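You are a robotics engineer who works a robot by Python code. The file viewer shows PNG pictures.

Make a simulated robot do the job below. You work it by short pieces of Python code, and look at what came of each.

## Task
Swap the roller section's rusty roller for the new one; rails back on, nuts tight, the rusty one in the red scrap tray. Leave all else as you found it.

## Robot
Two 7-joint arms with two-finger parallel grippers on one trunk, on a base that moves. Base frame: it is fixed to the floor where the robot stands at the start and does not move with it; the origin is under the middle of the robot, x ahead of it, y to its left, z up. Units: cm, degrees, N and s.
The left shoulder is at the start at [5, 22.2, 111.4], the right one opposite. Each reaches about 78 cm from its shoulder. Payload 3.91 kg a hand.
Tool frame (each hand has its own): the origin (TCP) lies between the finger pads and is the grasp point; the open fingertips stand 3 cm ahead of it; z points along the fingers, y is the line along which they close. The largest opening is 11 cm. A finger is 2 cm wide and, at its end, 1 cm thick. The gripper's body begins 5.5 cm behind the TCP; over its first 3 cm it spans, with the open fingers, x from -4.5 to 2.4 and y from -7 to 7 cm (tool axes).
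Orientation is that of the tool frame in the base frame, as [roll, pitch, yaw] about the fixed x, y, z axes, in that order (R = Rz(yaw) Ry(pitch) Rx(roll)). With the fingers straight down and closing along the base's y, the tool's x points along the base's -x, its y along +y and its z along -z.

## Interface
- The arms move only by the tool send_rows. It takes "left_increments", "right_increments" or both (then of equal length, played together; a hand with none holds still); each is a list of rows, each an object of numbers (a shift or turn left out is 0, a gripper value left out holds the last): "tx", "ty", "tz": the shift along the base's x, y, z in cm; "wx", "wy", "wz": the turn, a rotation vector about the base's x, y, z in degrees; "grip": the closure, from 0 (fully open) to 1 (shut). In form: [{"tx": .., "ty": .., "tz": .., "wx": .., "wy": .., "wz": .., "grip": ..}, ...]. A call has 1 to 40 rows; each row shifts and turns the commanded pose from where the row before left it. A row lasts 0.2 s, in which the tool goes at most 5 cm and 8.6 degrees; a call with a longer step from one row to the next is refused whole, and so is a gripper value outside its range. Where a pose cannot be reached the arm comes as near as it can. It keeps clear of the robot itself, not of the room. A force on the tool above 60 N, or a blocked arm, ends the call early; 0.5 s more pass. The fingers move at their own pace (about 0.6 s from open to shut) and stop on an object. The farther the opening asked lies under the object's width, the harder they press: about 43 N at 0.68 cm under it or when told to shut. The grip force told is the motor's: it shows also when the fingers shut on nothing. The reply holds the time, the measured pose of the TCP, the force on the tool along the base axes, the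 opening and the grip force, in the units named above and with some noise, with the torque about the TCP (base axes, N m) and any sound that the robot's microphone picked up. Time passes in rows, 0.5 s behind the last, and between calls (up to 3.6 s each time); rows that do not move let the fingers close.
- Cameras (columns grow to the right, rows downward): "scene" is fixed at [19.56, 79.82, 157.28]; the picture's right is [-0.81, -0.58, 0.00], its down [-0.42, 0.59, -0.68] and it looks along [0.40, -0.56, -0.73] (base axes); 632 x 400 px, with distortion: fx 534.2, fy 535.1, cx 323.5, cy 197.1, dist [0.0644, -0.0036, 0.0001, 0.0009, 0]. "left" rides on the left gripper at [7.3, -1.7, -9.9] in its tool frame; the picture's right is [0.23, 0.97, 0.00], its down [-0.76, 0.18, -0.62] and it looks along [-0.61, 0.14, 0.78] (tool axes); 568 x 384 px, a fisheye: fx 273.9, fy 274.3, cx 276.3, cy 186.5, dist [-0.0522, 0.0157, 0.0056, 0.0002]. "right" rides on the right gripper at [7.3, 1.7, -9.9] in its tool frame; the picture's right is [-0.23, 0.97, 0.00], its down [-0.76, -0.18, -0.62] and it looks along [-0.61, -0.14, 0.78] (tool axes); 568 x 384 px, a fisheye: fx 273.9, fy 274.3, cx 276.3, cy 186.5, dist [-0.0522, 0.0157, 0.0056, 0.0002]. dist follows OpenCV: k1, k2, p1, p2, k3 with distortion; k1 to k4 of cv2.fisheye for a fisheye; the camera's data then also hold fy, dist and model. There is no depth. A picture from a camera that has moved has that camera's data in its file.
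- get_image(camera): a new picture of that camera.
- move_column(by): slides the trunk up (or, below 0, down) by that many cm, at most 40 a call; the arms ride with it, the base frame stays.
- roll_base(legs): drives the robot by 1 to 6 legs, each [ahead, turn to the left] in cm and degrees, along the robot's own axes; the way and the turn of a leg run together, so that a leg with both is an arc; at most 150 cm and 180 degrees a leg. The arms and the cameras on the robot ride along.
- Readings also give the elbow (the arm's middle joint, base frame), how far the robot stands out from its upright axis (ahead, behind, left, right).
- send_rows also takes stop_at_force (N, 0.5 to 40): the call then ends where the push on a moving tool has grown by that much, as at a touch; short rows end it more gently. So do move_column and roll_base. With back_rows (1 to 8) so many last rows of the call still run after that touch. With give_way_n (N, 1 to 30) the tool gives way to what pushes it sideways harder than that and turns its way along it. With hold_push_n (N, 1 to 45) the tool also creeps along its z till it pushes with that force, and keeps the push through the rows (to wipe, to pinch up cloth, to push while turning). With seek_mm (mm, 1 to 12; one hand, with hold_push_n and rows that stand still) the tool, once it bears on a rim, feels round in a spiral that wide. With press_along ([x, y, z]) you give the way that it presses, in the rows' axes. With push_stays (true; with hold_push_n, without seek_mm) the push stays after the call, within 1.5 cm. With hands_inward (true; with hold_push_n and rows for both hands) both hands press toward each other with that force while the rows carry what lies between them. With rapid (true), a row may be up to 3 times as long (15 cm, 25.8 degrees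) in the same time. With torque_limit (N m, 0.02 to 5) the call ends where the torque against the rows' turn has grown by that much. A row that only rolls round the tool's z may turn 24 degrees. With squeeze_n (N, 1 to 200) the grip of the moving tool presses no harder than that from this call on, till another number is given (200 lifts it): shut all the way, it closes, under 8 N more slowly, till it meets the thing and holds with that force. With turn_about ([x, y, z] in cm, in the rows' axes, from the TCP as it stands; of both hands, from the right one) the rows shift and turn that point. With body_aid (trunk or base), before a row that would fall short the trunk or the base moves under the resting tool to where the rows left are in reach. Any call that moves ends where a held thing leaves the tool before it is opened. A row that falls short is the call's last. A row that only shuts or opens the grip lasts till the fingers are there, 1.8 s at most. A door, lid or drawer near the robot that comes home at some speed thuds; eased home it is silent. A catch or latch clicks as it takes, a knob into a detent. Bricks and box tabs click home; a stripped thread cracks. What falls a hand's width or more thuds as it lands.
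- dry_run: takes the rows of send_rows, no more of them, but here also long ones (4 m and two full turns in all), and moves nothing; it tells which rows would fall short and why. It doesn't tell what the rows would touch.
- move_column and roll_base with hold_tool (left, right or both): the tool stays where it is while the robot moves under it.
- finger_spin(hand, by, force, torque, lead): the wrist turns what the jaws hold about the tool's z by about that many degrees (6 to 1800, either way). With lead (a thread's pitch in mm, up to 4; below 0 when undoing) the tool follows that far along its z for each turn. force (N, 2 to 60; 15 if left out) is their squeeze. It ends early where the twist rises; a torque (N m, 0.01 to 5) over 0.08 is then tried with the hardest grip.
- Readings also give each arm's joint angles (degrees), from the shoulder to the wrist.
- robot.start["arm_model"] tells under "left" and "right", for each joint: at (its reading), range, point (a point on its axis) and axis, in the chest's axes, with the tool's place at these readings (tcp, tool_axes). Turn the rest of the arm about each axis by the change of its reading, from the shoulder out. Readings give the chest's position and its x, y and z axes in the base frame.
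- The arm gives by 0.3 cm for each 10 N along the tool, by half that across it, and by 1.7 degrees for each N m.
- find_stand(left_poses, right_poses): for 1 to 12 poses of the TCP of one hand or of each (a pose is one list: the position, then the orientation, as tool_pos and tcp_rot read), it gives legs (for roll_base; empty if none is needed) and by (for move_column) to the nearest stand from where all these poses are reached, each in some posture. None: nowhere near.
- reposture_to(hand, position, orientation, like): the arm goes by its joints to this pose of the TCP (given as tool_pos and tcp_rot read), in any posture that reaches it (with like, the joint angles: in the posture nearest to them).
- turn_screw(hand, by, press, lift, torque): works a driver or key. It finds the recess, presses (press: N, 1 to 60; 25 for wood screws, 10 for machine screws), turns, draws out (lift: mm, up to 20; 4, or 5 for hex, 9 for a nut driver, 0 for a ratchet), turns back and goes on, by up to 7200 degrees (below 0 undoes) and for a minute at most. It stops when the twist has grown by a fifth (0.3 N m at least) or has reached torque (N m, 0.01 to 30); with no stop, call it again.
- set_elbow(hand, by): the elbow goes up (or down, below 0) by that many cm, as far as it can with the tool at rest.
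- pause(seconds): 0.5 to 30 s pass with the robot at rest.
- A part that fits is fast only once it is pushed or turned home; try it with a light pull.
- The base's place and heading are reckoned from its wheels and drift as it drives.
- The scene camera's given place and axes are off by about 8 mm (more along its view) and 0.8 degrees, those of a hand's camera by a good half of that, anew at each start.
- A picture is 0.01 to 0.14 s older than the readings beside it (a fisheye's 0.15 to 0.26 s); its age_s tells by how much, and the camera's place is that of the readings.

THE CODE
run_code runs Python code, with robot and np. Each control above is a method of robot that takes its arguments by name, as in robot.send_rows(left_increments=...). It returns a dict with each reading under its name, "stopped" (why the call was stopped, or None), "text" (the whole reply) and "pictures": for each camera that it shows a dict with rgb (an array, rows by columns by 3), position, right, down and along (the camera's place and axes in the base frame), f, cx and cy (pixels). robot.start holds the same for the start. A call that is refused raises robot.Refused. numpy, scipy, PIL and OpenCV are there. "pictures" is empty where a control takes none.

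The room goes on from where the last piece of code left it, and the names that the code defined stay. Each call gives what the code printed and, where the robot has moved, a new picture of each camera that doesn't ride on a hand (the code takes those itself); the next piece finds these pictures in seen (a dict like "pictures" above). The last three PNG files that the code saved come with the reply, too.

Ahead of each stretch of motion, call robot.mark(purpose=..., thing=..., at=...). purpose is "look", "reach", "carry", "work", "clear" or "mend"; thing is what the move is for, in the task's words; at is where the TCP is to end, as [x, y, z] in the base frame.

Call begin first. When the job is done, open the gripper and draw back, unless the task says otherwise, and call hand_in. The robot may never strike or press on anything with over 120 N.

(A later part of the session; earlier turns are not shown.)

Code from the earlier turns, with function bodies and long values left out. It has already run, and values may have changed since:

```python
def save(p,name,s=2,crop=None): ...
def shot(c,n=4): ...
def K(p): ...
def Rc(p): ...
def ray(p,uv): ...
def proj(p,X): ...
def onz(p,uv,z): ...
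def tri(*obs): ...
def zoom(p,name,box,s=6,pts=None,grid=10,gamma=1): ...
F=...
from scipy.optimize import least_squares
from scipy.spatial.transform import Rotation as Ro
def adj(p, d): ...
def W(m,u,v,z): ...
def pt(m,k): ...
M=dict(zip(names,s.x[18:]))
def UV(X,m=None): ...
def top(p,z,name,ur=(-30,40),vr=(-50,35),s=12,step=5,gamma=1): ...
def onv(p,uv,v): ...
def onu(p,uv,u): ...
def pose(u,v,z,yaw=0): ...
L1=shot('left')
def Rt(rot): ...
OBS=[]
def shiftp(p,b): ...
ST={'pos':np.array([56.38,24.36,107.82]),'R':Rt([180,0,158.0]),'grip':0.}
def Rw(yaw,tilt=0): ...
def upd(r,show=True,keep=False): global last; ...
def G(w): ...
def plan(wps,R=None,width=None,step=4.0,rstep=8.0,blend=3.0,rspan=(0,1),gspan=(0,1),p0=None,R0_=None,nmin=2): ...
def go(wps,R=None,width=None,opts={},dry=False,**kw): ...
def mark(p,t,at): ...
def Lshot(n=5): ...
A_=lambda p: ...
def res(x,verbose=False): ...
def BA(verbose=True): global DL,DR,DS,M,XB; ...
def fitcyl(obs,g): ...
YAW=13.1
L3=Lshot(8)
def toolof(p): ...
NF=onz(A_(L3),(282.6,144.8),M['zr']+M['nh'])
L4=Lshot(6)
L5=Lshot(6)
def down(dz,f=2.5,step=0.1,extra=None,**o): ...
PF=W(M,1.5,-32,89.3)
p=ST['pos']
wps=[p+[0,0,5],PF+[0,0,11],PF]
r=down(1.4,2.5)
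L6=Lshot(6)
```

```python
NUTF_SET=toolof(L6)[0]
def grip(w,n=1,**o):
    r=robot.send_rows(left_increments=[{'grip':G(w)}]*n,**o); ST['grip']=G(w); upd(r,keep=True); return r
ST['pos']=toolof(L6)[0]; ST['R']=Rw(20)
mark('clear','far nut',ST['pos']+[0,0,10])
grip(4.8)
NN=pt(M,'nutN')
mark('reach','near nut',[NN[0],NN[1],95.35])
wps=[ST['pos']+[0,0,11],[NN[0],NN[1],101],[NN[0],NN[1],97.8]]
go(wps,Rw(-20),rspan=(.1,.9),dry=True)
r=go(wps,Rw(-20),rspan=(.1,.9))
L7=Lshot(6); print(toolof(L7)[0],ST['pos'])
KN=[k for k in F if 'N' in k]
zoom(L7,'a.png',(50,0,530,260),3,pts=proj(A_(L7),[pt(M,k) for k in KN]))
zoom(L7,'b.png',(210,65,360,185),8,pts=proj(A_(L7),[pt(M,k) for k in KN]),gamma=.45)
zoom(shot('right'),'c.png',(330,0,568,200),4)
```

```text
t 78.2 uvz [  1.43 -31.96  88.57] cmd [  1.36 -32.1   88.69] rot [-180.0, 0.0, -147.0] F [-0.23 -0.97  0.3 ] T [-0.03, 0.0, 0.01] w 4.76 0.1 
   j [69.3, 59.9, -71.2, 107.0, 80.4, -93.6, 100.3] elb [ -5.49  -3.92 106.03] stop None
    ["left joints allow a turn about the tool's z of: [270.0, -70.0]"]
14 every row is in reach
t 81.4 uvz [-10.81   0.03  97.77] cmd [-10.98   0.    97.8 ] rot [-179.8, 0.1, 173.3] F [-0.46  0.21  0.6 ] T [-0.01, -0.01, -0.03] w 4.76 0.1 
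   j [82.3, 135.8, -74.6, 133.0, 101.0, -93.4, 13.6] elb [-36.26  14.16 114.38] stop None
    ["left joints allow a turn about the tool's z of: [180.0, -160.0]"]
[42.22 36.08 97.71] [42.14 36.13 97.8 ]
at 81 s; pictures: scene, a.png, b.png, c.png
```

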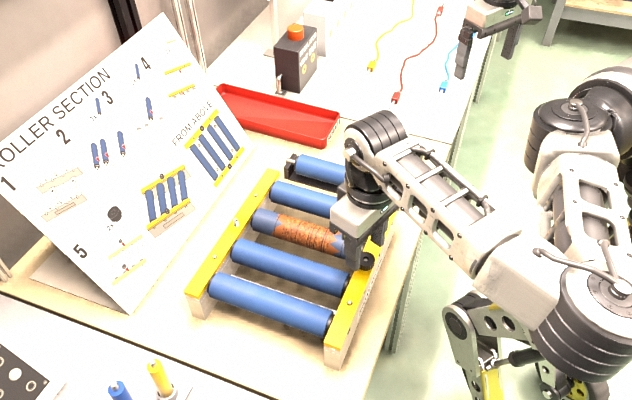

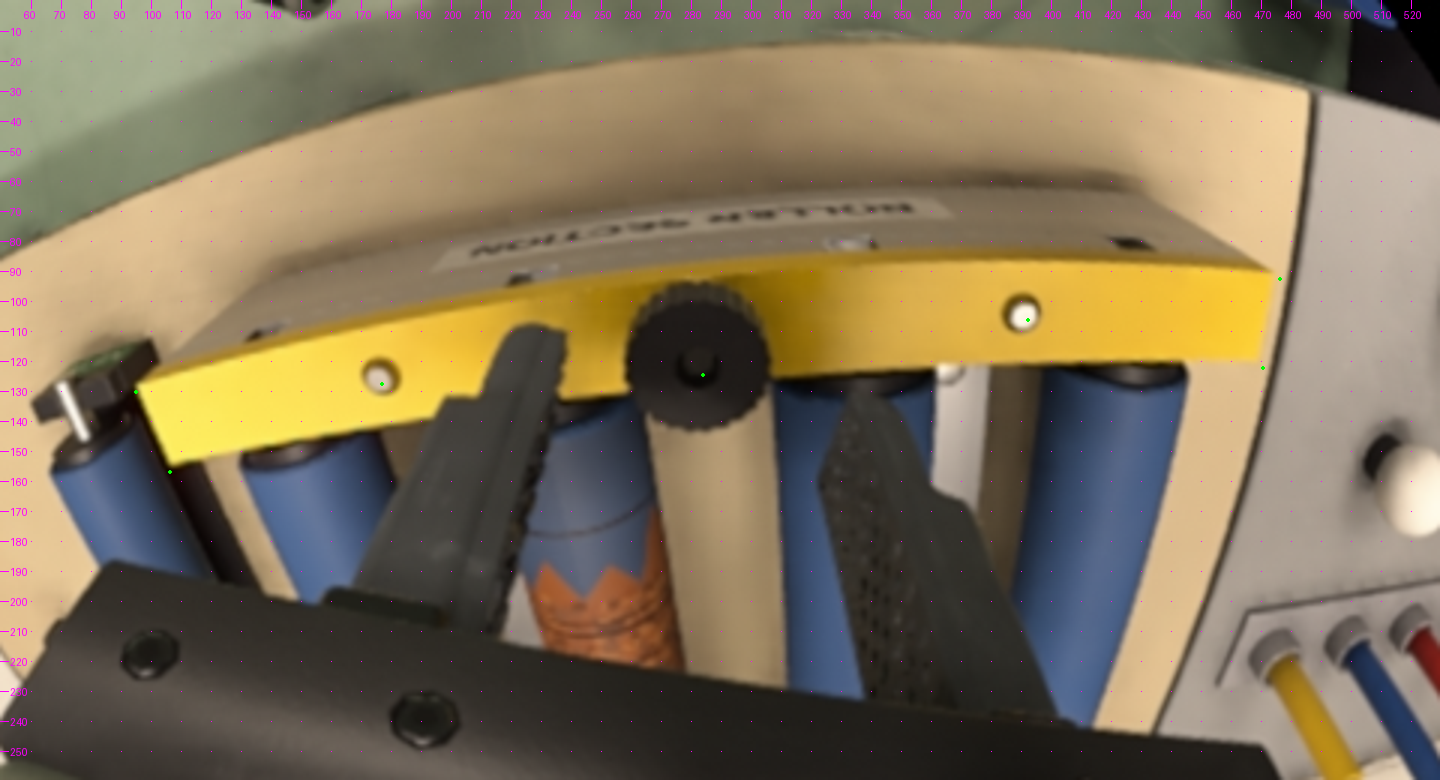

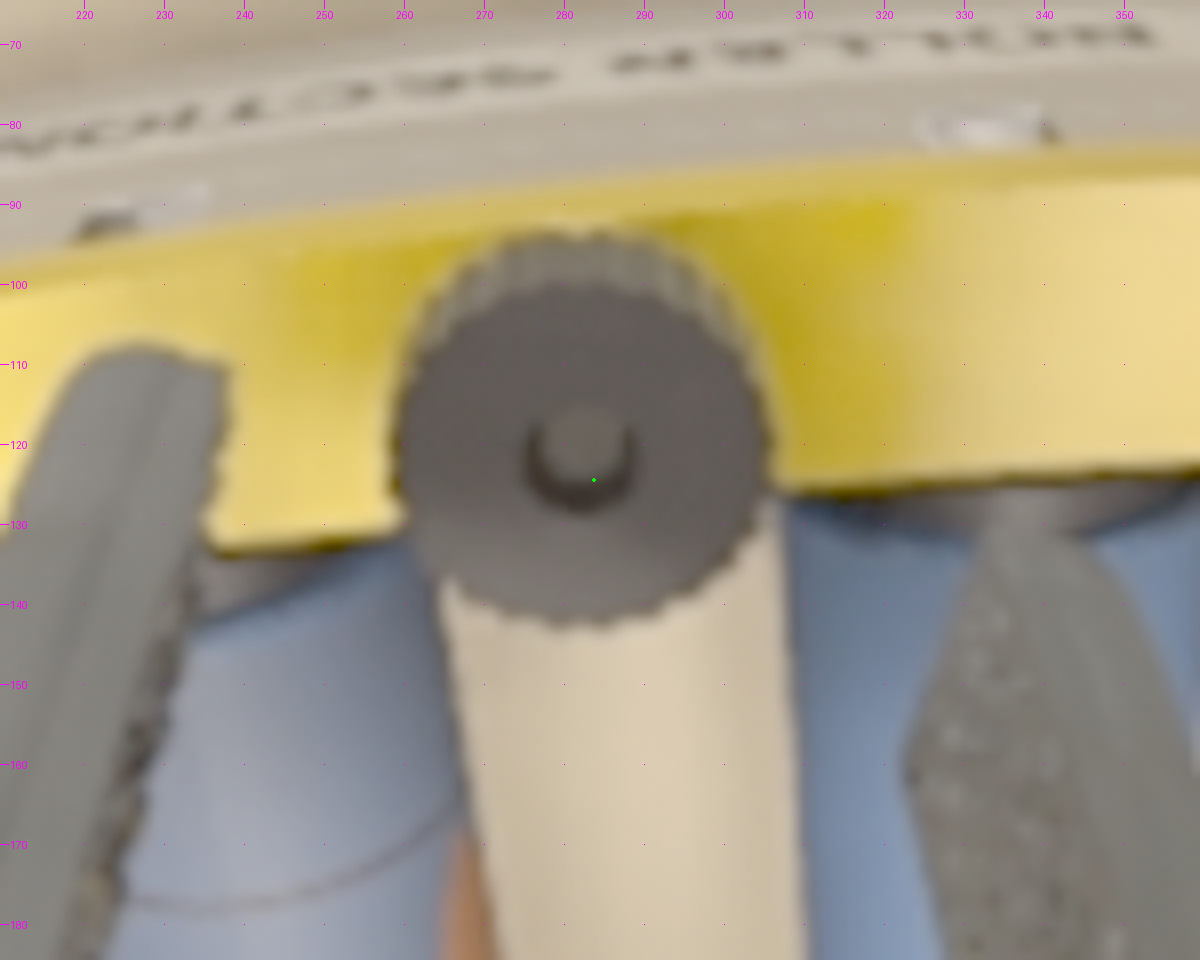

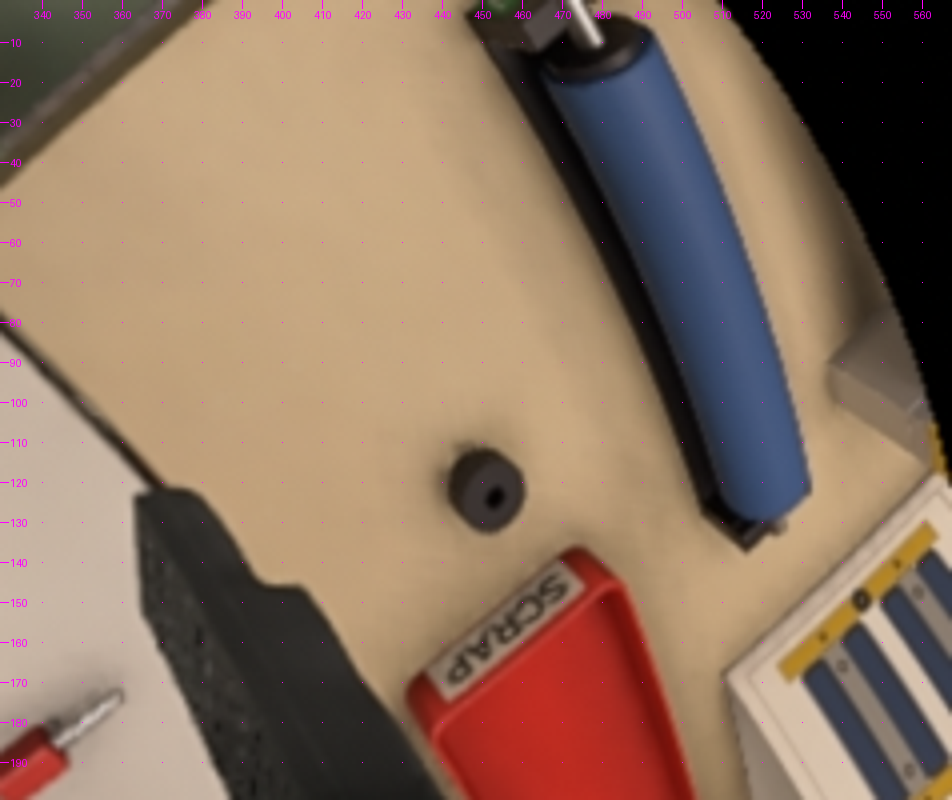

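```python
f7={'nutN':(282.0,122.2),'pinN-':(176.3,125.2),'pinN+':(390.3,103.8),'rN-near':(94.7,127.7),'rN-far':(106,154.7),'rN+near':(473.8,89.7),'rN+far':(469,119.7),'bot+near':(427,62.5)}
OBS.append(('L',L7,False,f7)); BA(False)
def local(p,fs,yaw=True):
    q=A_(p); X=np.array([pt(M,k) for k in fs]); c=X.mean(0); uv=np.array(list(fs.values()))
    def T(x,X): return (X-c)@Ro.from_euler('z',x[3],degrees=True).as_matrix().T+c+x[:3]
    s=least_squares(lambda x:np.r_[(proj(q,T(x,X))-uv).ravel()/.4,x/[.3,.3,.2,.4]],np.zeros(4))
    print('local',s.x,'res',(s.fun[:-4]*.4).round(1)); return lambda X:T(s.x,np.array(X))
T7=local(L7,f7); NN=T7(pt(M,'nutN')); print(NN)
ST['pos']=toolof(L7)[0]
r=go([NN+[0,0,1.98]],Rw(-20),3.7,step=1.2,gspan=(.7,1))
L8=Lshot(4); print(toolof(L8)[0],ST['pos'])
zoom(L8,'b.png',(210,75,360,195),8,pts=[(282.6,146)],gamma=.45)
```

```text
{'x': 52.8, 'y': 38.59, 'yaw': 13.12, 'zt': 84.48, 'zr': 91.68, 'h': 11.01, 'w': 1.21, 'l': 14.04, 'pin': 7.05, 'nh': 1.73} [0.04 0.04 0.1  0.11 0.08 0.03 0.01 0.04 0.02 0.03]
[[ 0.15 -1.05 -0.58  0.    0.56  0.66]
 [-0.29  0.48  0.75  0.11 -0.17 -0.07]
 [ 0.2  -0.23 -1.06  0.22  0.12 -0.08]] [-0.17  0.02  0.01  0.95  3.01  0.1 ]
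local [-0.   -0.08 -0.16  0.05] res [-0.3 -0.6 -0.2 -0.  -0.5 -0.2  0.1  0.6  0.2 -0.1 -0.1  0.  -0.7 -0.2  2.3  0.8]
[42.07 36.01 93.25]
t 82.6 uvz [-10.97   0.07  95.14] cmd [-11.04  -0.07  95.23] rot [-179.8, 0.1, 173.3] F [0.04 0.61 0.5 ] T [-0.01, 0.01, 0.01] w 3.64 0.1 
   j [81.9, 136.4, -80.4, 134.1, 97.2, -88.7, 13.5] elb [-36.32  14.2  114.69] stop None
    ["left joints allow a turn about the tool's z of: [180.0, -160.0]"]
[42.12 36.11 95.2 ] [42.07 36.01 95.23]
at 83 s; pictures: scene, b.png
```

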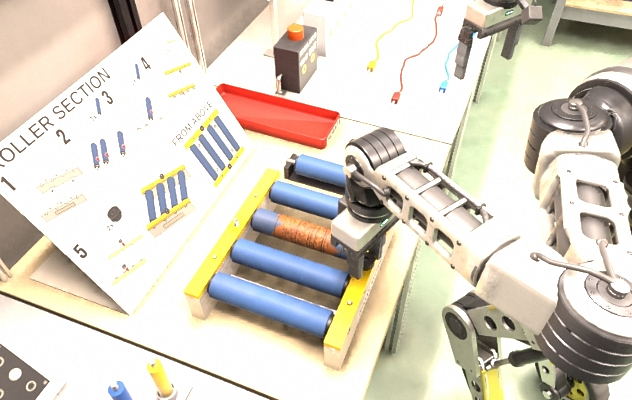

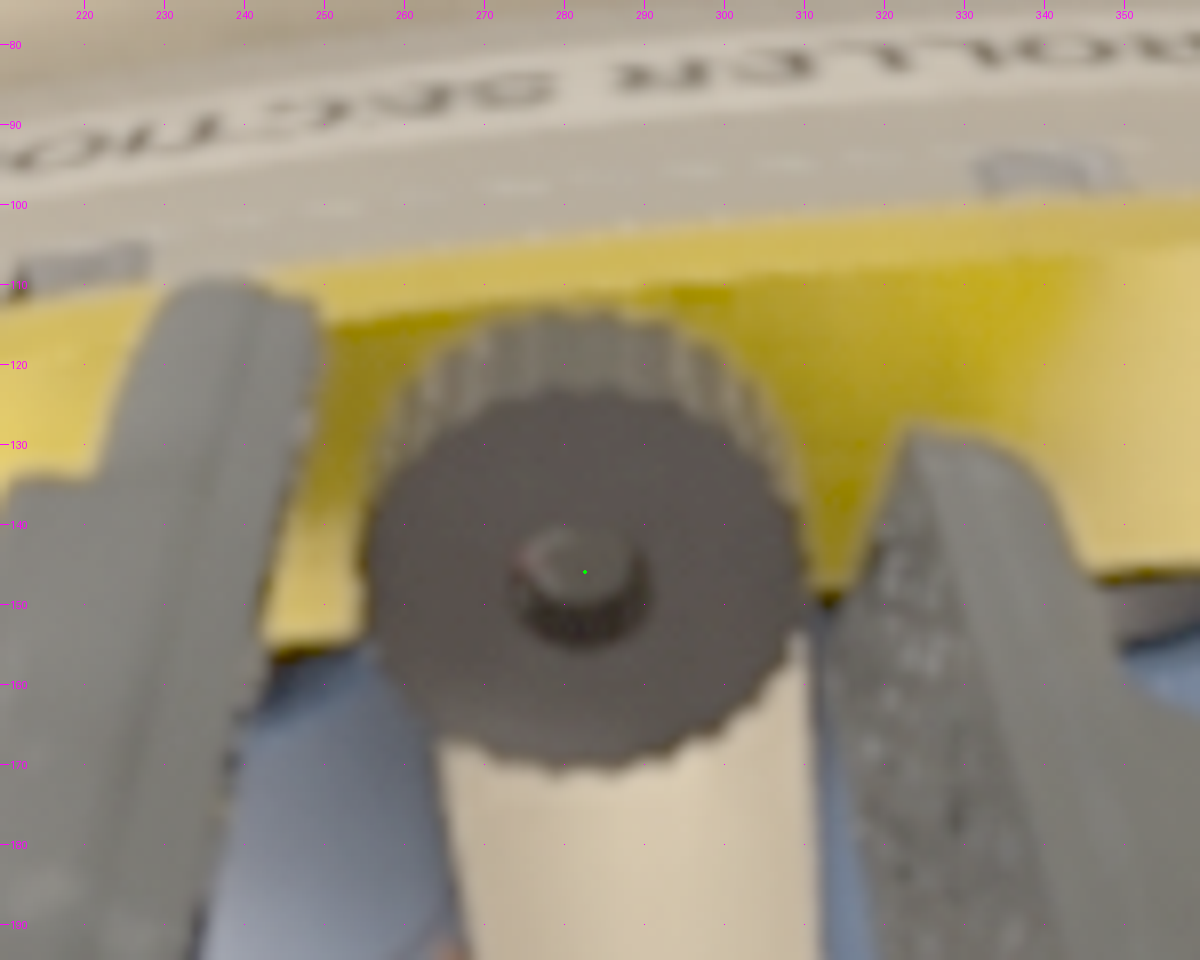

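```python
f7.pop('bot+near'); BA(False)
mark('work','near nut',NN+[0,0,3.1])
r=robot.finger_spin(hand='left',by=-1800,force=20,torque=1.0,lead=-2.0); upd(r)
L9=Lshot(6); print(toolof(L9)[0])
zoom(L9,'a.png',(50,0,530,260),3,pts=proj(A_(L9),[pt(M,k) for k in KN]))
zoom(L9,'b.png',(210,75,360,195),8,pts=[(282.6,146)],gamma=.45)
```

```text
{'x': 52.8, 'y': 38.59, 'yaw': 13.12, 'zt': 84.78, 'zr': 91.68, 'h': 11.01, 'w': 1.22, 'l': 14.05, 'pin': 7.05, 'nh': 1.74} [0.04 0.04 0.1  0.12 0.08 0.03 0.01 0.04 0.02 0.03]
[[ 0.09 -0.93 -0.53  0.09  0.6   0.62]
 [-0.28  0.47  0.73  0.09 -0.23 -0.09]
 [ 0.17 -0.18 -0.88  0.32  0.31 -0.03]] [-0.18  0.05 -0.01  0.95  3.01  0.1 ]
t 140.9 uvz [-10.88  -0.02  96.64] cmd [-10.88  -0.02  96.64] rot [-179.5, -0.2, -46.5] F [0.6  0.37 0.2 ] T [0.02, 0.02, -0.02] w 2.63 16.1 
   j [48.5, 145.0, -68.0, 134.2, 111.7, -64.1, 146.5] elb [-35.45   9.83 127.51] stop it has come off its thread and is still held
    ['fingers rolled: -1580.0', 'strokes: 10', 'stopped: it has come off its thread and is still held']
[42.12 36.1  96.75]
at 141 s; pictures: scene, a.png, b.png
```

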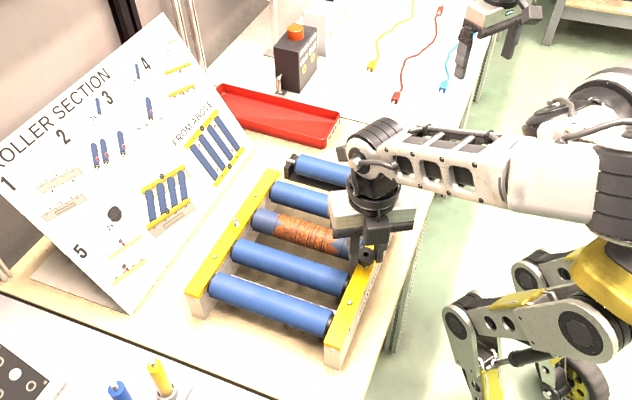

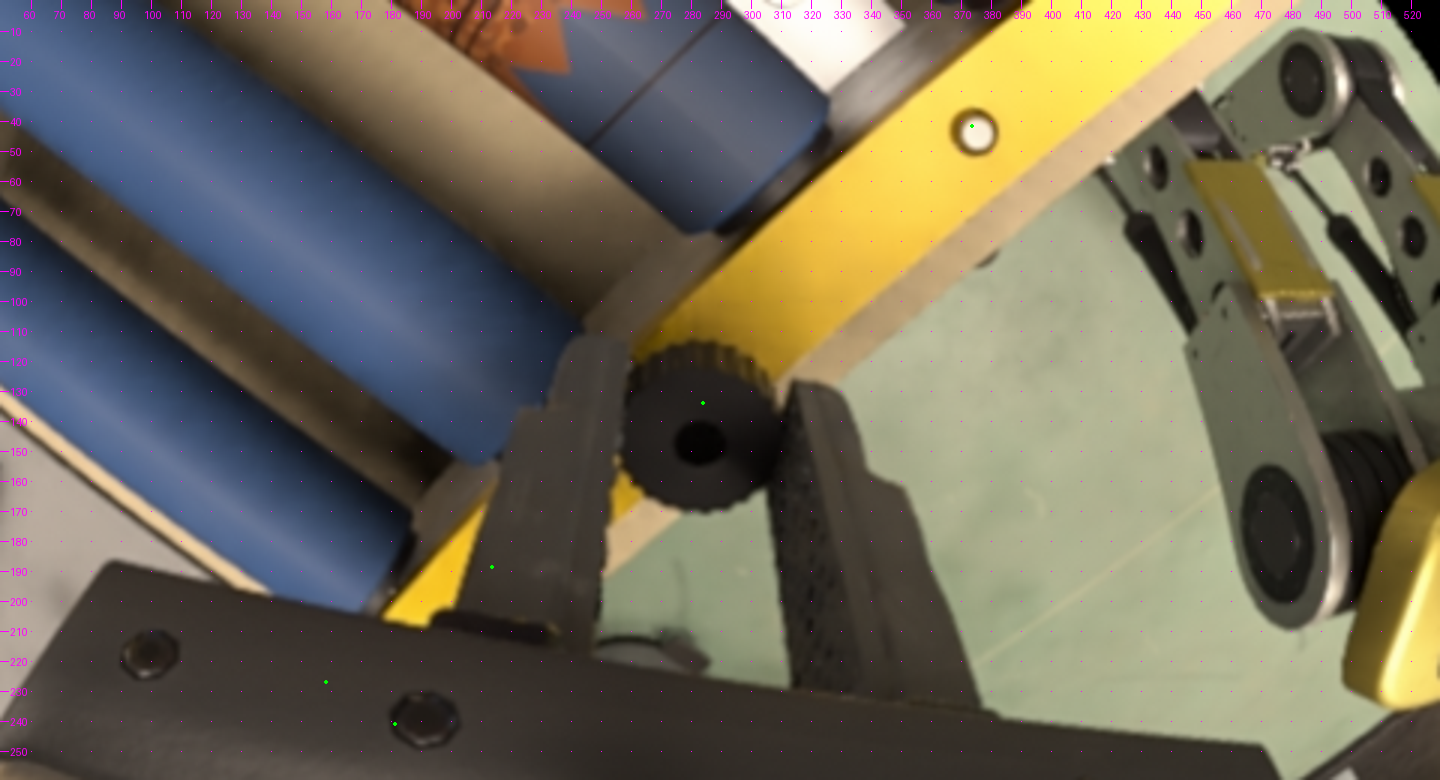

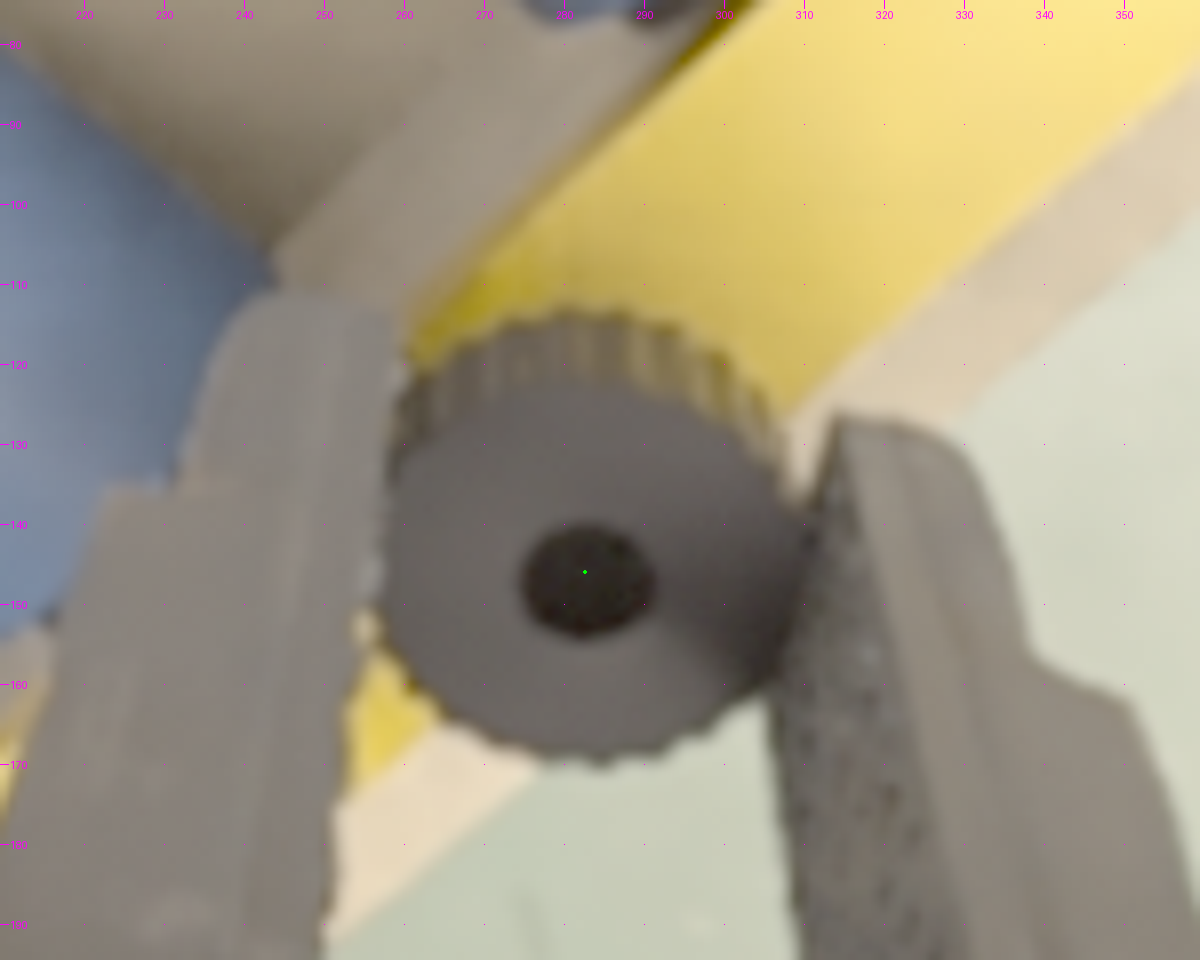

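```python
PN=W(M,-4.5,-30.5,89.2)
mark('carry','near nut',PN-[0,0,.6])
ST['pos']=(toolof(L9)[0]+ST['pos'])/2; ST['R']=Rw(120.2)
p=ST['pos']
wps=[p+[0,0,5],PN+[0,0,11],PN]
go(wps,Rw(0),rspan=(.07,.9),blend=3,dry=True)
```

```text
21 every row is in reach
at 141 s; pictures: scene
```

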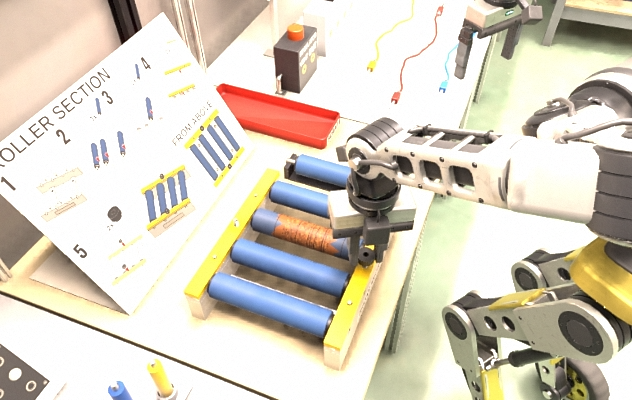

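```python
r=go(wps,Rw(0),rspan=(.07,.9),blend=3)
r=down(1.3,2.5)
L10=Lshot(4); print(toolof(L10)[0]); save(L10,'a.png',2); zoom(shot('right'),'b.png',(330,0,568,200),4)
```

```text
t 145.5 uvz [ -4.47 -30.53  89.19] cmd [ -4.5 -30.5  89.2] rot [-179.5, -0.1, -166.5] F [ 0.69  0.76 -0.2 ] T [0.01, 0.02, 0.04] w 2.6 41.8 
   j [-46.0, 131.0, 28.5, 121.8, 103.3, -55.1, 88.9] elb [ -7.09  -6.32 124.19] stop None
    ["left joints allow a turn about the tool's z of: [260.0, -90.0]"]
t 147.8 uvz [ -4.53 -30.49  88.56] cmd [ -4.53 -30.49  88.56] rot [-179.5, -0.1, -166.4] F [0.45 0.61 1.7 ] T [-0.04, 0.01, -0.02] w 2.6 40.9 
   j [-46.9, 131.3, 28.3, 121.6, 102.5, -54.3, 89.3] elb [ -6.76  -6.56 123.81] stop stopped in row 9 (left hand): the force on the tool changed by as much as was asked; the commanded pose now lies on the row's line, as far along as the tool got
    ["left joints allow a turn about the tool's z of: [260.0, -90.0]", "stopped in row 9 (left hand): the force on the tool changed by as much as was asked; the commanded pose now lies on the row's line, as far along as the tool got"]
[55.3   7.79 88.57]
at 148 s; pictures: scene, a.png, b.png
```

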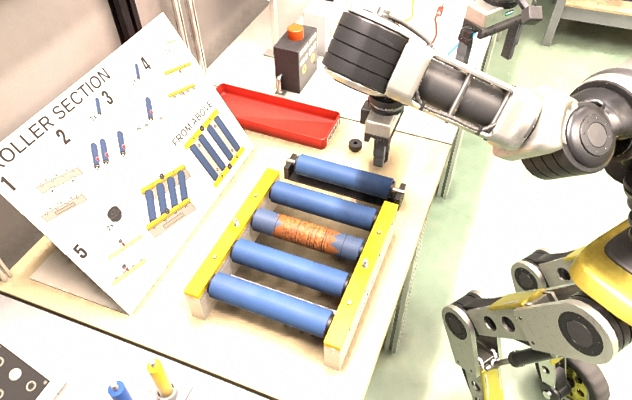

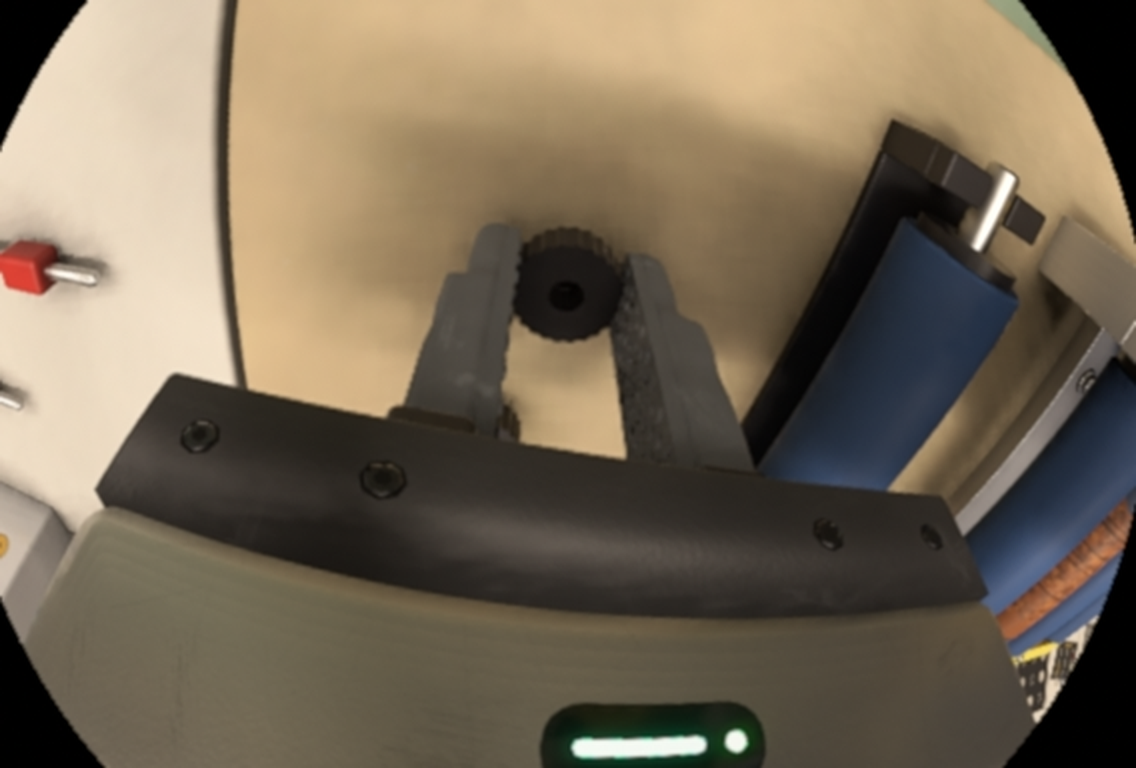

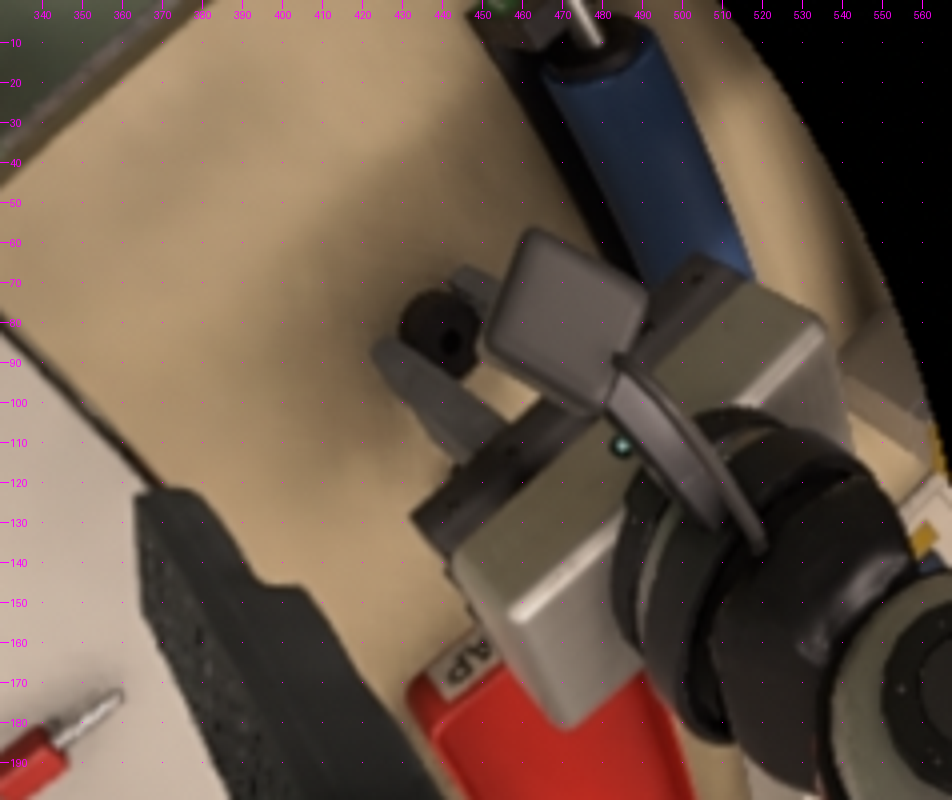

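```python
NUTN_SET=toolof(L10)[0]
def sync(p): 
    ST['pos'],ST['R']=toolof(p)
sync(L10)
mark('clear','near nut',ST['pos']+[0,0,10])
grip(4.6)
RN=np.array([42.08,36.05,0])
mark('reach','near rail',RN+[0,0,94])
wps=[ST['pos']+[0,0,11.5],RN+[0,0,101],RN+[0,0,97.5]]
go(wps,Rw(90),rspan=(.1,.95),dry=True)
r=go(wps,Rw(90),rspan=(.1,.95))
L11=Lshot(6); print(toolof(L11)[0],ST['pos'])
zoom(L11,'a.png',(180,0,420,240),5,pts=proj(A_(L11),[pt(M,k) for k in KN]+[W(M,-M['h'],0,M['zr'])]),gamma=.7)
X=UV(onz(A_(L8),(320,107.3),91.55)); print('thick',X,onu(A_(L8),(320,101.5),X[0]))
X=UV(onz(A_(L1),(318.6,150.2),91.68)); print('thick',X,onu(A_(L1),(317.3,145.6),X[0]))
```

```text
t 148.3 uvz [ -4.54 -30.49  88.56] cmd [ -4.56 -30.56  88.57] rot [-179.5, -0.1, -166.5] F [ 0.17  0.27 -0.2 ] T [-0.02, -0.01, 0.03] w 4.61 0.1 
   j [-46.9, 131.3, 28.3, 121.6, 102.5, -54.3, 89.3] elb [ -6.76  -6.56 123.81] stop None
    ["left joints allow a turn about the tool's z of: [260.0, -90.0]"]
16 every row is in reach
t 152.3 uvz [-10.89  -0.03  97.43] cmd [-11.02  -0.04  97.5 ] rot [179.9, -0.1, -76.8] F [0.22 0.05 1.  ] T [0.06, 0.03, 0.01] w 4.61 0.0 
   j [67.8, 139.3, -70.2, 133.6, 105.5, -82.1, 121.3] elb [-36.27  13.17 119.99] stop None
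    ["left joints allow a turn about the tool's z of: [290.0, -50.0]"]
[42.16 35.95 97.42] [42.08 36.05 97.5 ]
thick [-12.14   2.09  91.55] [-12.14   2.2   90.71]
thick [ 10.   -14.11  91.68] [ 10.   -14.13  90.65]
at 152 s; pictures: scene, a.png
```

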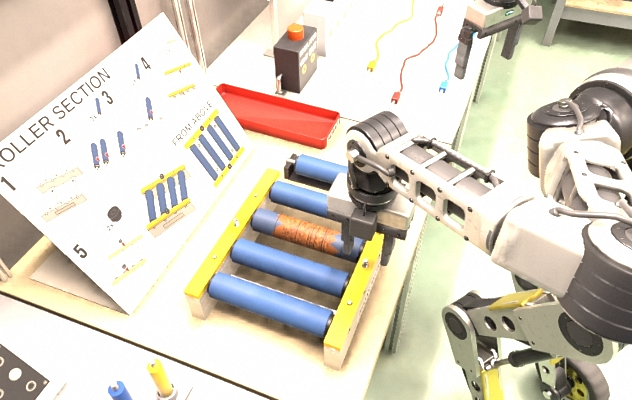

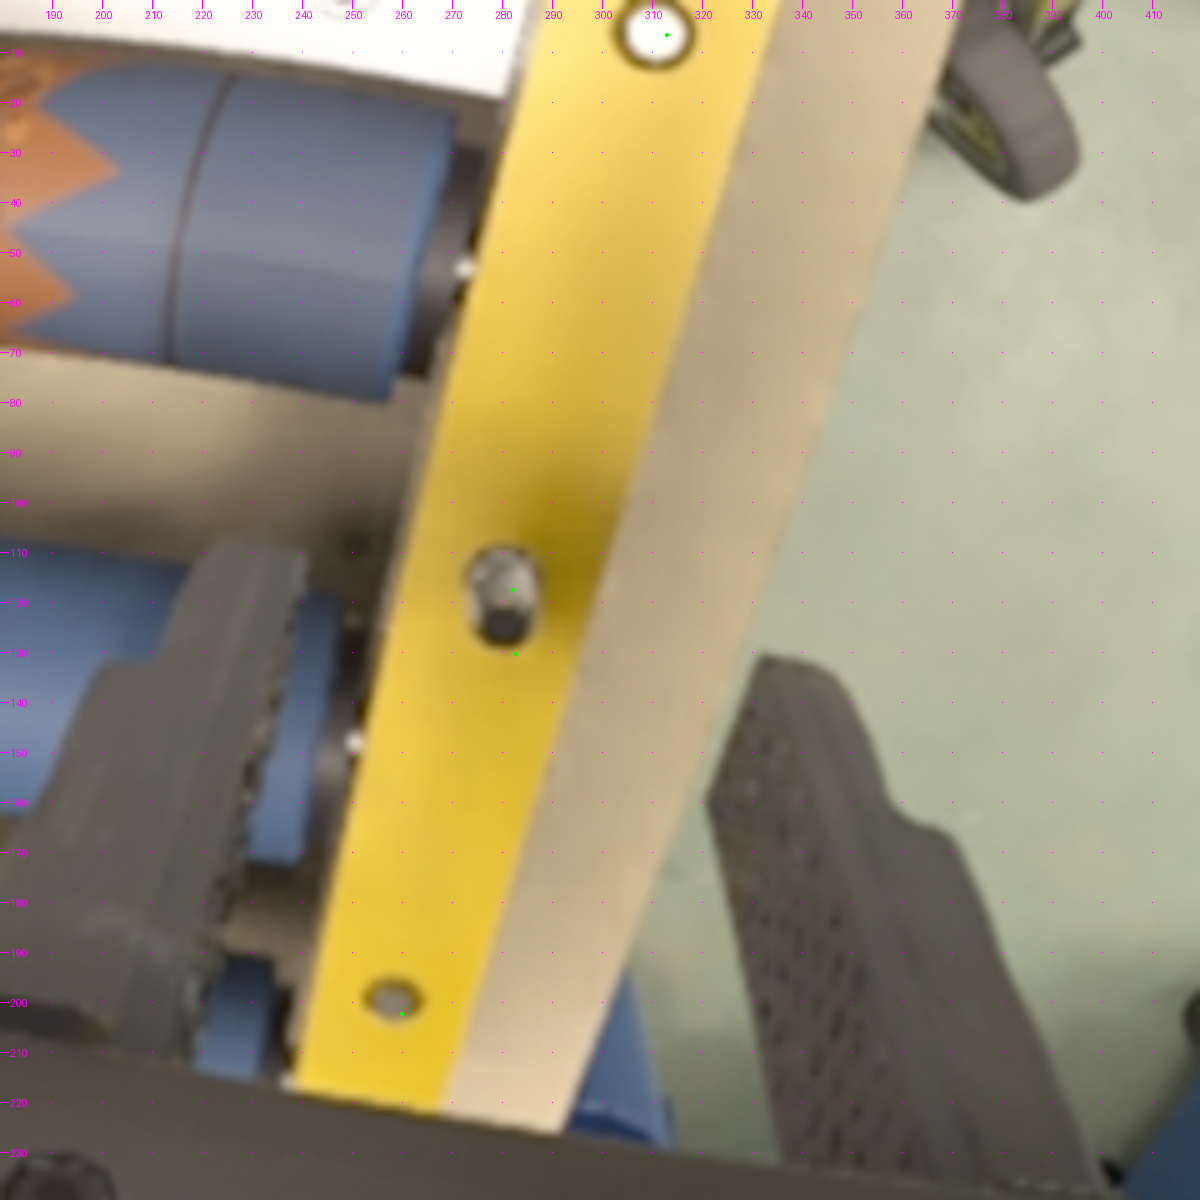

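```python
_pt=pt
def pt(m,k):
    if k=='holeN': return W(m,-m['h'],0,m['zr'])
    if k=='holeF': return W(m,m['h'],0,m['zr'])
    return _pt(m,k)
T11=local(L11,{'pinN-':(310.5,6.2),'pinN+':(258.3,199.4),'holeN':(280.2,115.0)})
HN=T11(pt(M,'holeN')); print(HN,UV(HN),'stud top',onv(A_(L11),(280.2,124.7),UV(HN)[1]))
sync(L11)
r=go([HN+[0,0,2.42]],Rw(90),3.6,step=1.2,gspan=(.3,1))
L12=Lshot(6); print(toolof(L12)[0],ST['pos'])
zoom(L12,'a.png',(180,0,420,240),5,pts=proj(A_(L12),[T11(pt(M,k)) for k in ['pinN-','pinN+','holeN']]),gamma=.7)
```

```text
local [ 0.11  0.03 -0.31 -0.14] res [-0.  -0.2  0.  -0.   0.   0.2]
[42.19 36.12 91.38] [-10.9    0.01  91.38] stud top [-10.88   0.01  92.76]
t 153.6 uvz [-10.77   0.26  93.83] cmd [-10.9    0.01  93.8 ] rot [179.8, 0.0, -76.8] F [ 0.01 -0.41  0.7 ] T [0.0, 0.03, -0.05] w 3.61 0.0 
   j [66.9, 137.6, -78.2, 134.1, 99.5, -75.5, 122.2] elb [-35.52  13.3  119.8 ] stop None
    ["left joints allow a turn about the tool's z of: [290.0, -50.0]"]
[42.25 36.19 93.75] [42.19 36.12 93.8 ]
at 154 s; pictures: scene, a.png
```

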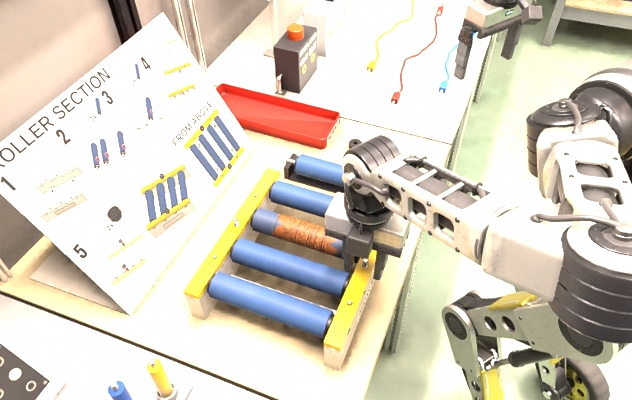

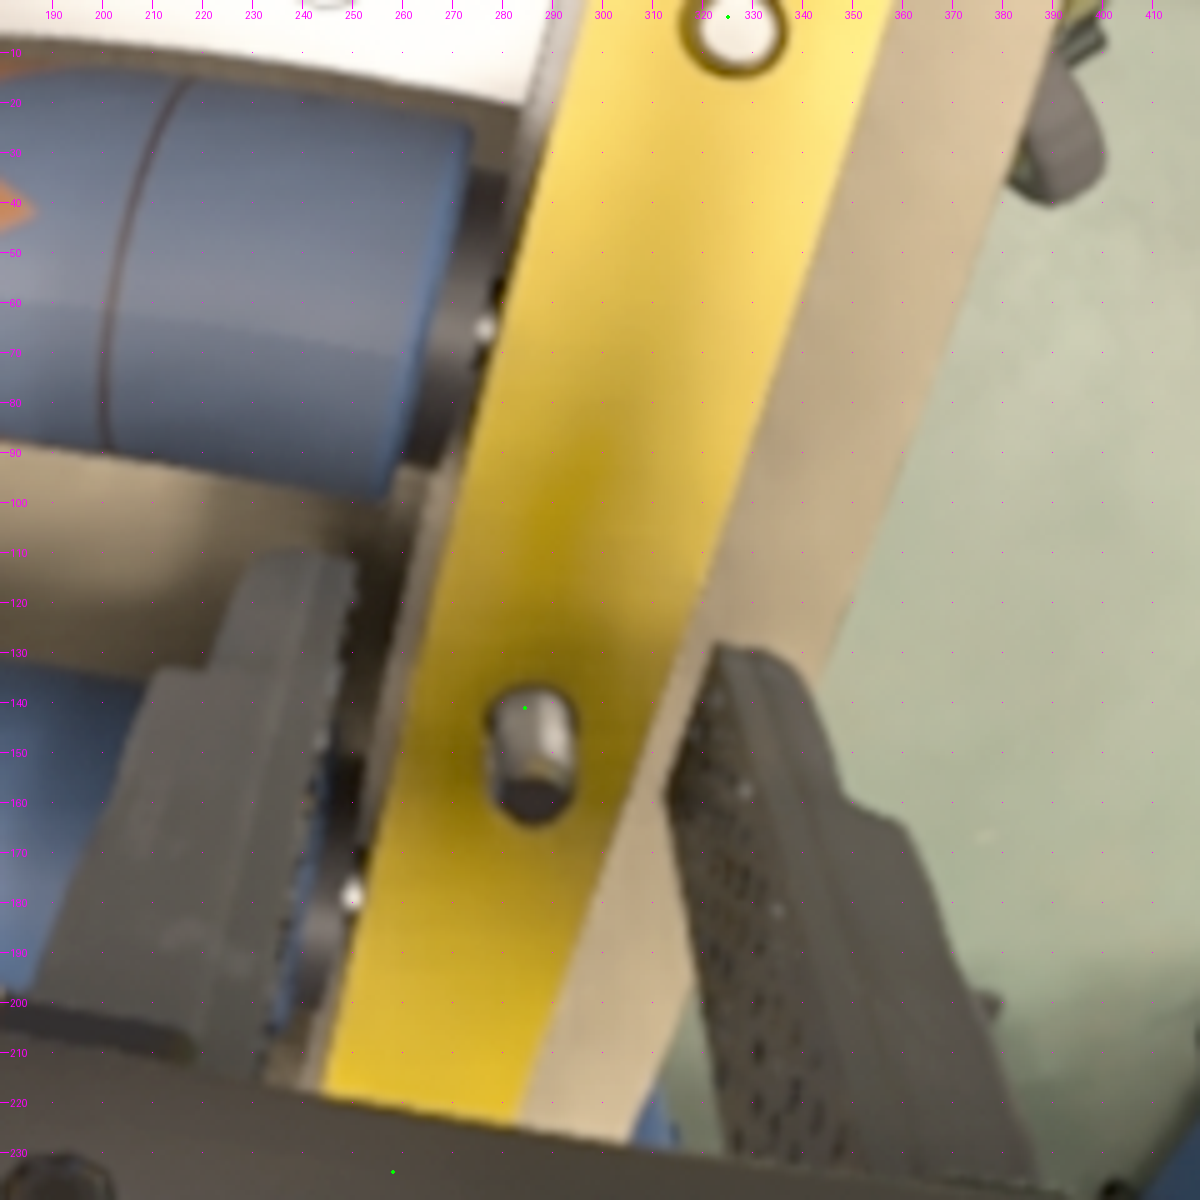

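```python
T12=local(L12,{'pinN-':(326.5,4.4),'holeN':(285.8,144.3)})
print(T12(pt(M,'holeN')),toolof(L12)[0],UV(T12(pt(M,'holeN')))-UV(toolof(L12)[0]))
def yellow(p):
    a=p['rgb'].astype(float)+1; return (a[...,0]-a[...,2])/(a[...,0]+a[...,2])
for p,rows_ in((L12,(20,40,100,200,215)),(L11,(20,40,90,150,180))):
  for row in rows_:
    a=p['rgb'][row].astype(float); y=a[:,0]-a[:,2]; g=np.gradient(y)
    c=int(np.interp(row,[4,144,234],[326,286,258])) if p is L12 else int(np.interp(row,[6,115,199],[310,280,258]))
    i=c-40+np.argmax(g[c-40:c-10]); j=c+10+np.argmin(g[c+10:c+38])
    sp=lambda i:(np.arange(i-2,i+3)*abs(g[i-2:i+3])).sum()/abs(g[i-2:i+3]).sum()
    A,B=UV(onz(A_(p),(sp(i),row),91.55)),UV(onz(A_(p),(sp(j),row),91.55)); print(row,round(sp(i),1),round(sp(j),1),A,B,round(A[0]-B[0],3))
```

```text
local [ 0.04  0.07 -0.12  0.07] res [ 0. -0. -0.  0.]
[42.11 36.16 91.57] [42.25 36.19 93.75] [-0.14 -0.   -2.18]
20 291.3 351.8 [-9.73 -5.89 91.55] [-12.18  -6.66  91.55] 2.449
40 285.9 345.2 [-9.73 -4.95 91.55] [-12.17  -5.68  91.55] 2.437
100 271.0 325.8 [-9.75 -2.05 91.55] [-12.17  -2.67  91.55] 2.428
200 247.8 290.9 [-9.74  4.11 91.55] [-12.15   3.54  91.55] 2.41
215 244.7 285.2 [-9.75  5.35 91.55] [-12.13   4.78  91.55] 2.38
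20 283.0 329.0 [-9.66 -5.85 91.55] [-12.08  -6.54  91.55] 2.417
40 277.8 323.0 [-9.66 -4.63 91.55] [-12.08  -5.28  91.55] 2.418
90 265.8 307.8 [-9.67 -1.49 91.55] [-12.07  -2.08  91.55] 2.397
150 252.0 289.3 [-9.65  2.78 91.55] [-12.03   2.22  91.55] 2.388
180 245.2 280.2 [-9.61  5.33 91.55] [-12.03   4.76  91.55] 2.424
at 154 s; pictures: none, as the robot has not moved
```

```python
U_=np.array([np.cos(np.radians(YAW)),np.sin(np.radians(YAW)),0]); V_=np.array([-U_[1],U_[0],0]); Z_=np.array([0,0,1.])
def row(d,**k): return dict(tx=float(d[0]),ty=float(d[1]),tz=float(d[2]),**k)
ST['pos']=toolof(L12)[0]
d=-0.11*U_+0.25*Z_
r=robot.send_rows(left_increments=[row(d),{'grip':1.}],squeeze_n=25); ST['pos']+=d; upd(r,keep=True)
L13=Lshot(6); print(toolof(L13)[0],ST['pos'])
zoom(L13,'a.png',(180,0,420,240),5,gamma=.7)
```

```text
t 154.5 uvz [-10.84   0.12  94.01] cmd [-10.93   0.07  94.  ] rot [179.8, 0.0, -76.9] F [ 0.75 -1.2   0.3 ] T [0.02, -0.01, -0.01] w 2.39 24.3 
   j [67.0, 138.1, -77.6, 134.3, 100.0, -75.9, 121.9] elb [-35.54  13.25 119.62] stop None
    ["left joints allow a turn about the tool's z of: [290.0, -50.0]"]
[42.07 36.06 94.14] [42.14 36.17 94.  ]
at 155 s; pictures: scene, a.png
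```

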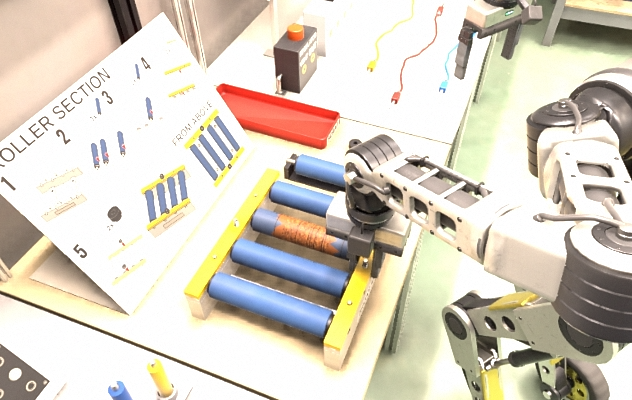

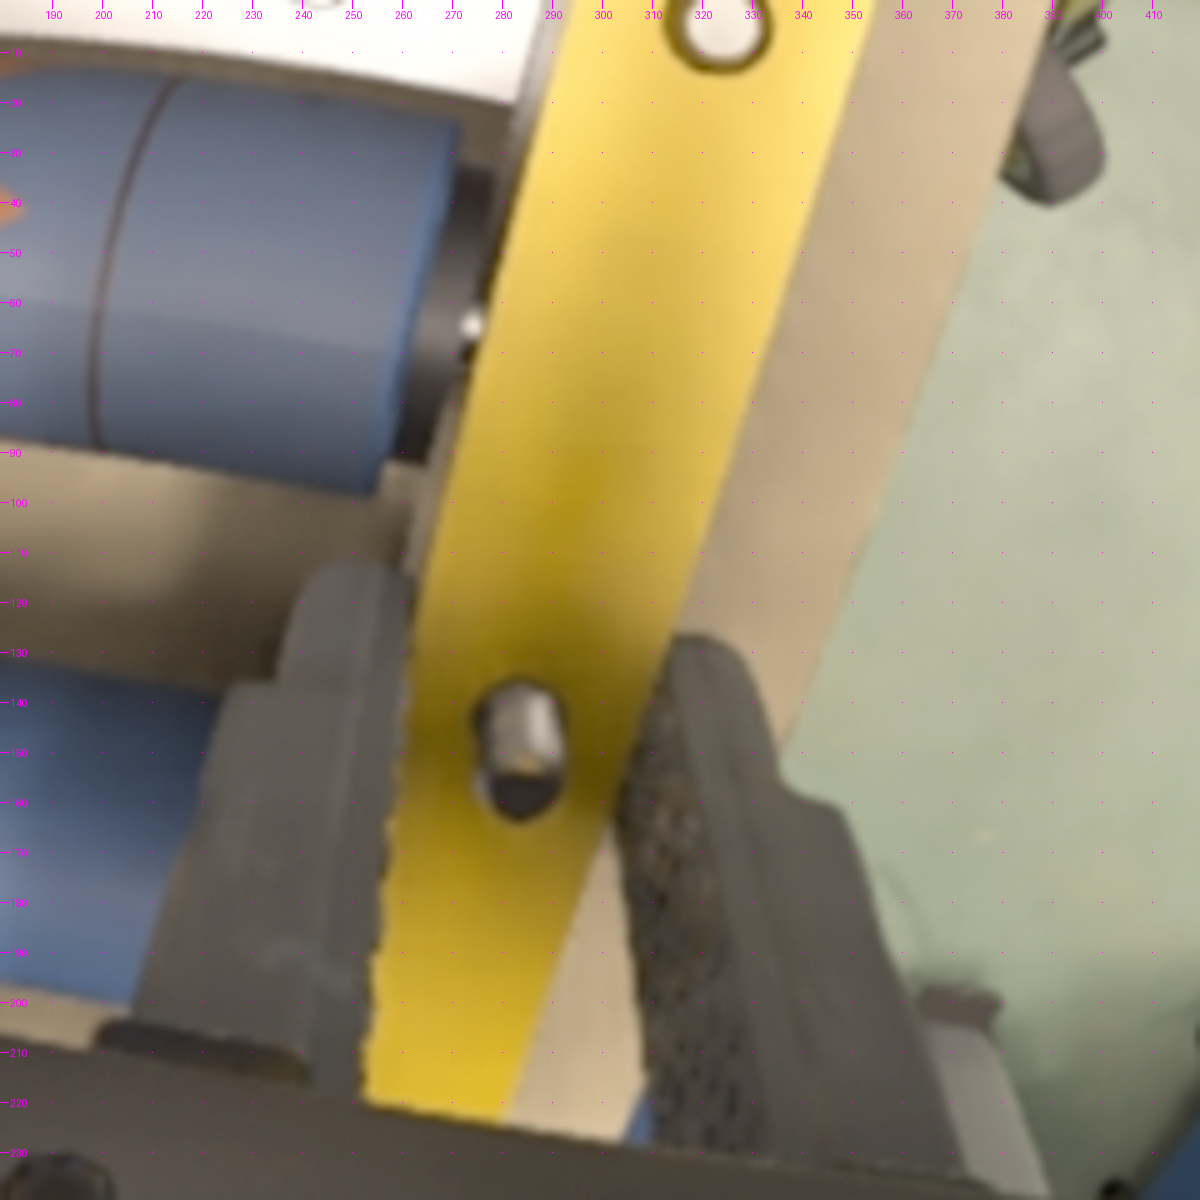

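```python
RN_GRIP=(toolof(L13)[0]+np.array(r['left_tool_pos'])+ST['pos'])/3; print(RN_GRIP)
ST['pos']=RN_GRIP.copy()
PR=W(M,-1,18,88)
mark('carry','near rail',PR)
r=robot.send_rows(left_increments=[{'tz':z} for z in(.15,.25,.4,.5,.5,.5,.5,.5)],stop_at_force=10)
if r['stopped'] is None: ST['pos']+=[0,0,3.3]
upd(r,keep=r['stopped'] is None)
L14=Lshot(6); print(toolof(L14)[0],ST['pos'])
zoom(L14,'a.png',(180,0,420,240),5,gamma=.7); zoom(shot('scene'),'b.png',(280,170,440,380),5,gamma=1.5)
```

```text
[42.14 36.16 94.05]
t 156.6 uvz [-10.98   0.17  97.31] cmd [-10.93   0.05  97.35] rot [179.9, 0.0, -76.9] F [-0.34 -0.13 -1.2 ] T [-0.01, 0.0, 0.01] w 2.39 24.1 
   j [67.7, 139.5, -70.5, 133.4, 105.4, -81.8, 120.8] elb [-36.29  13.3  120.13] stop None
    ["left joints allow a turn about the tool's z of: [290.0, -50.0]"]
[42.07 36.17 97.39] [42.14 36.16 97.35]
at 157 s; pictures: scene, a.png, b.png
```

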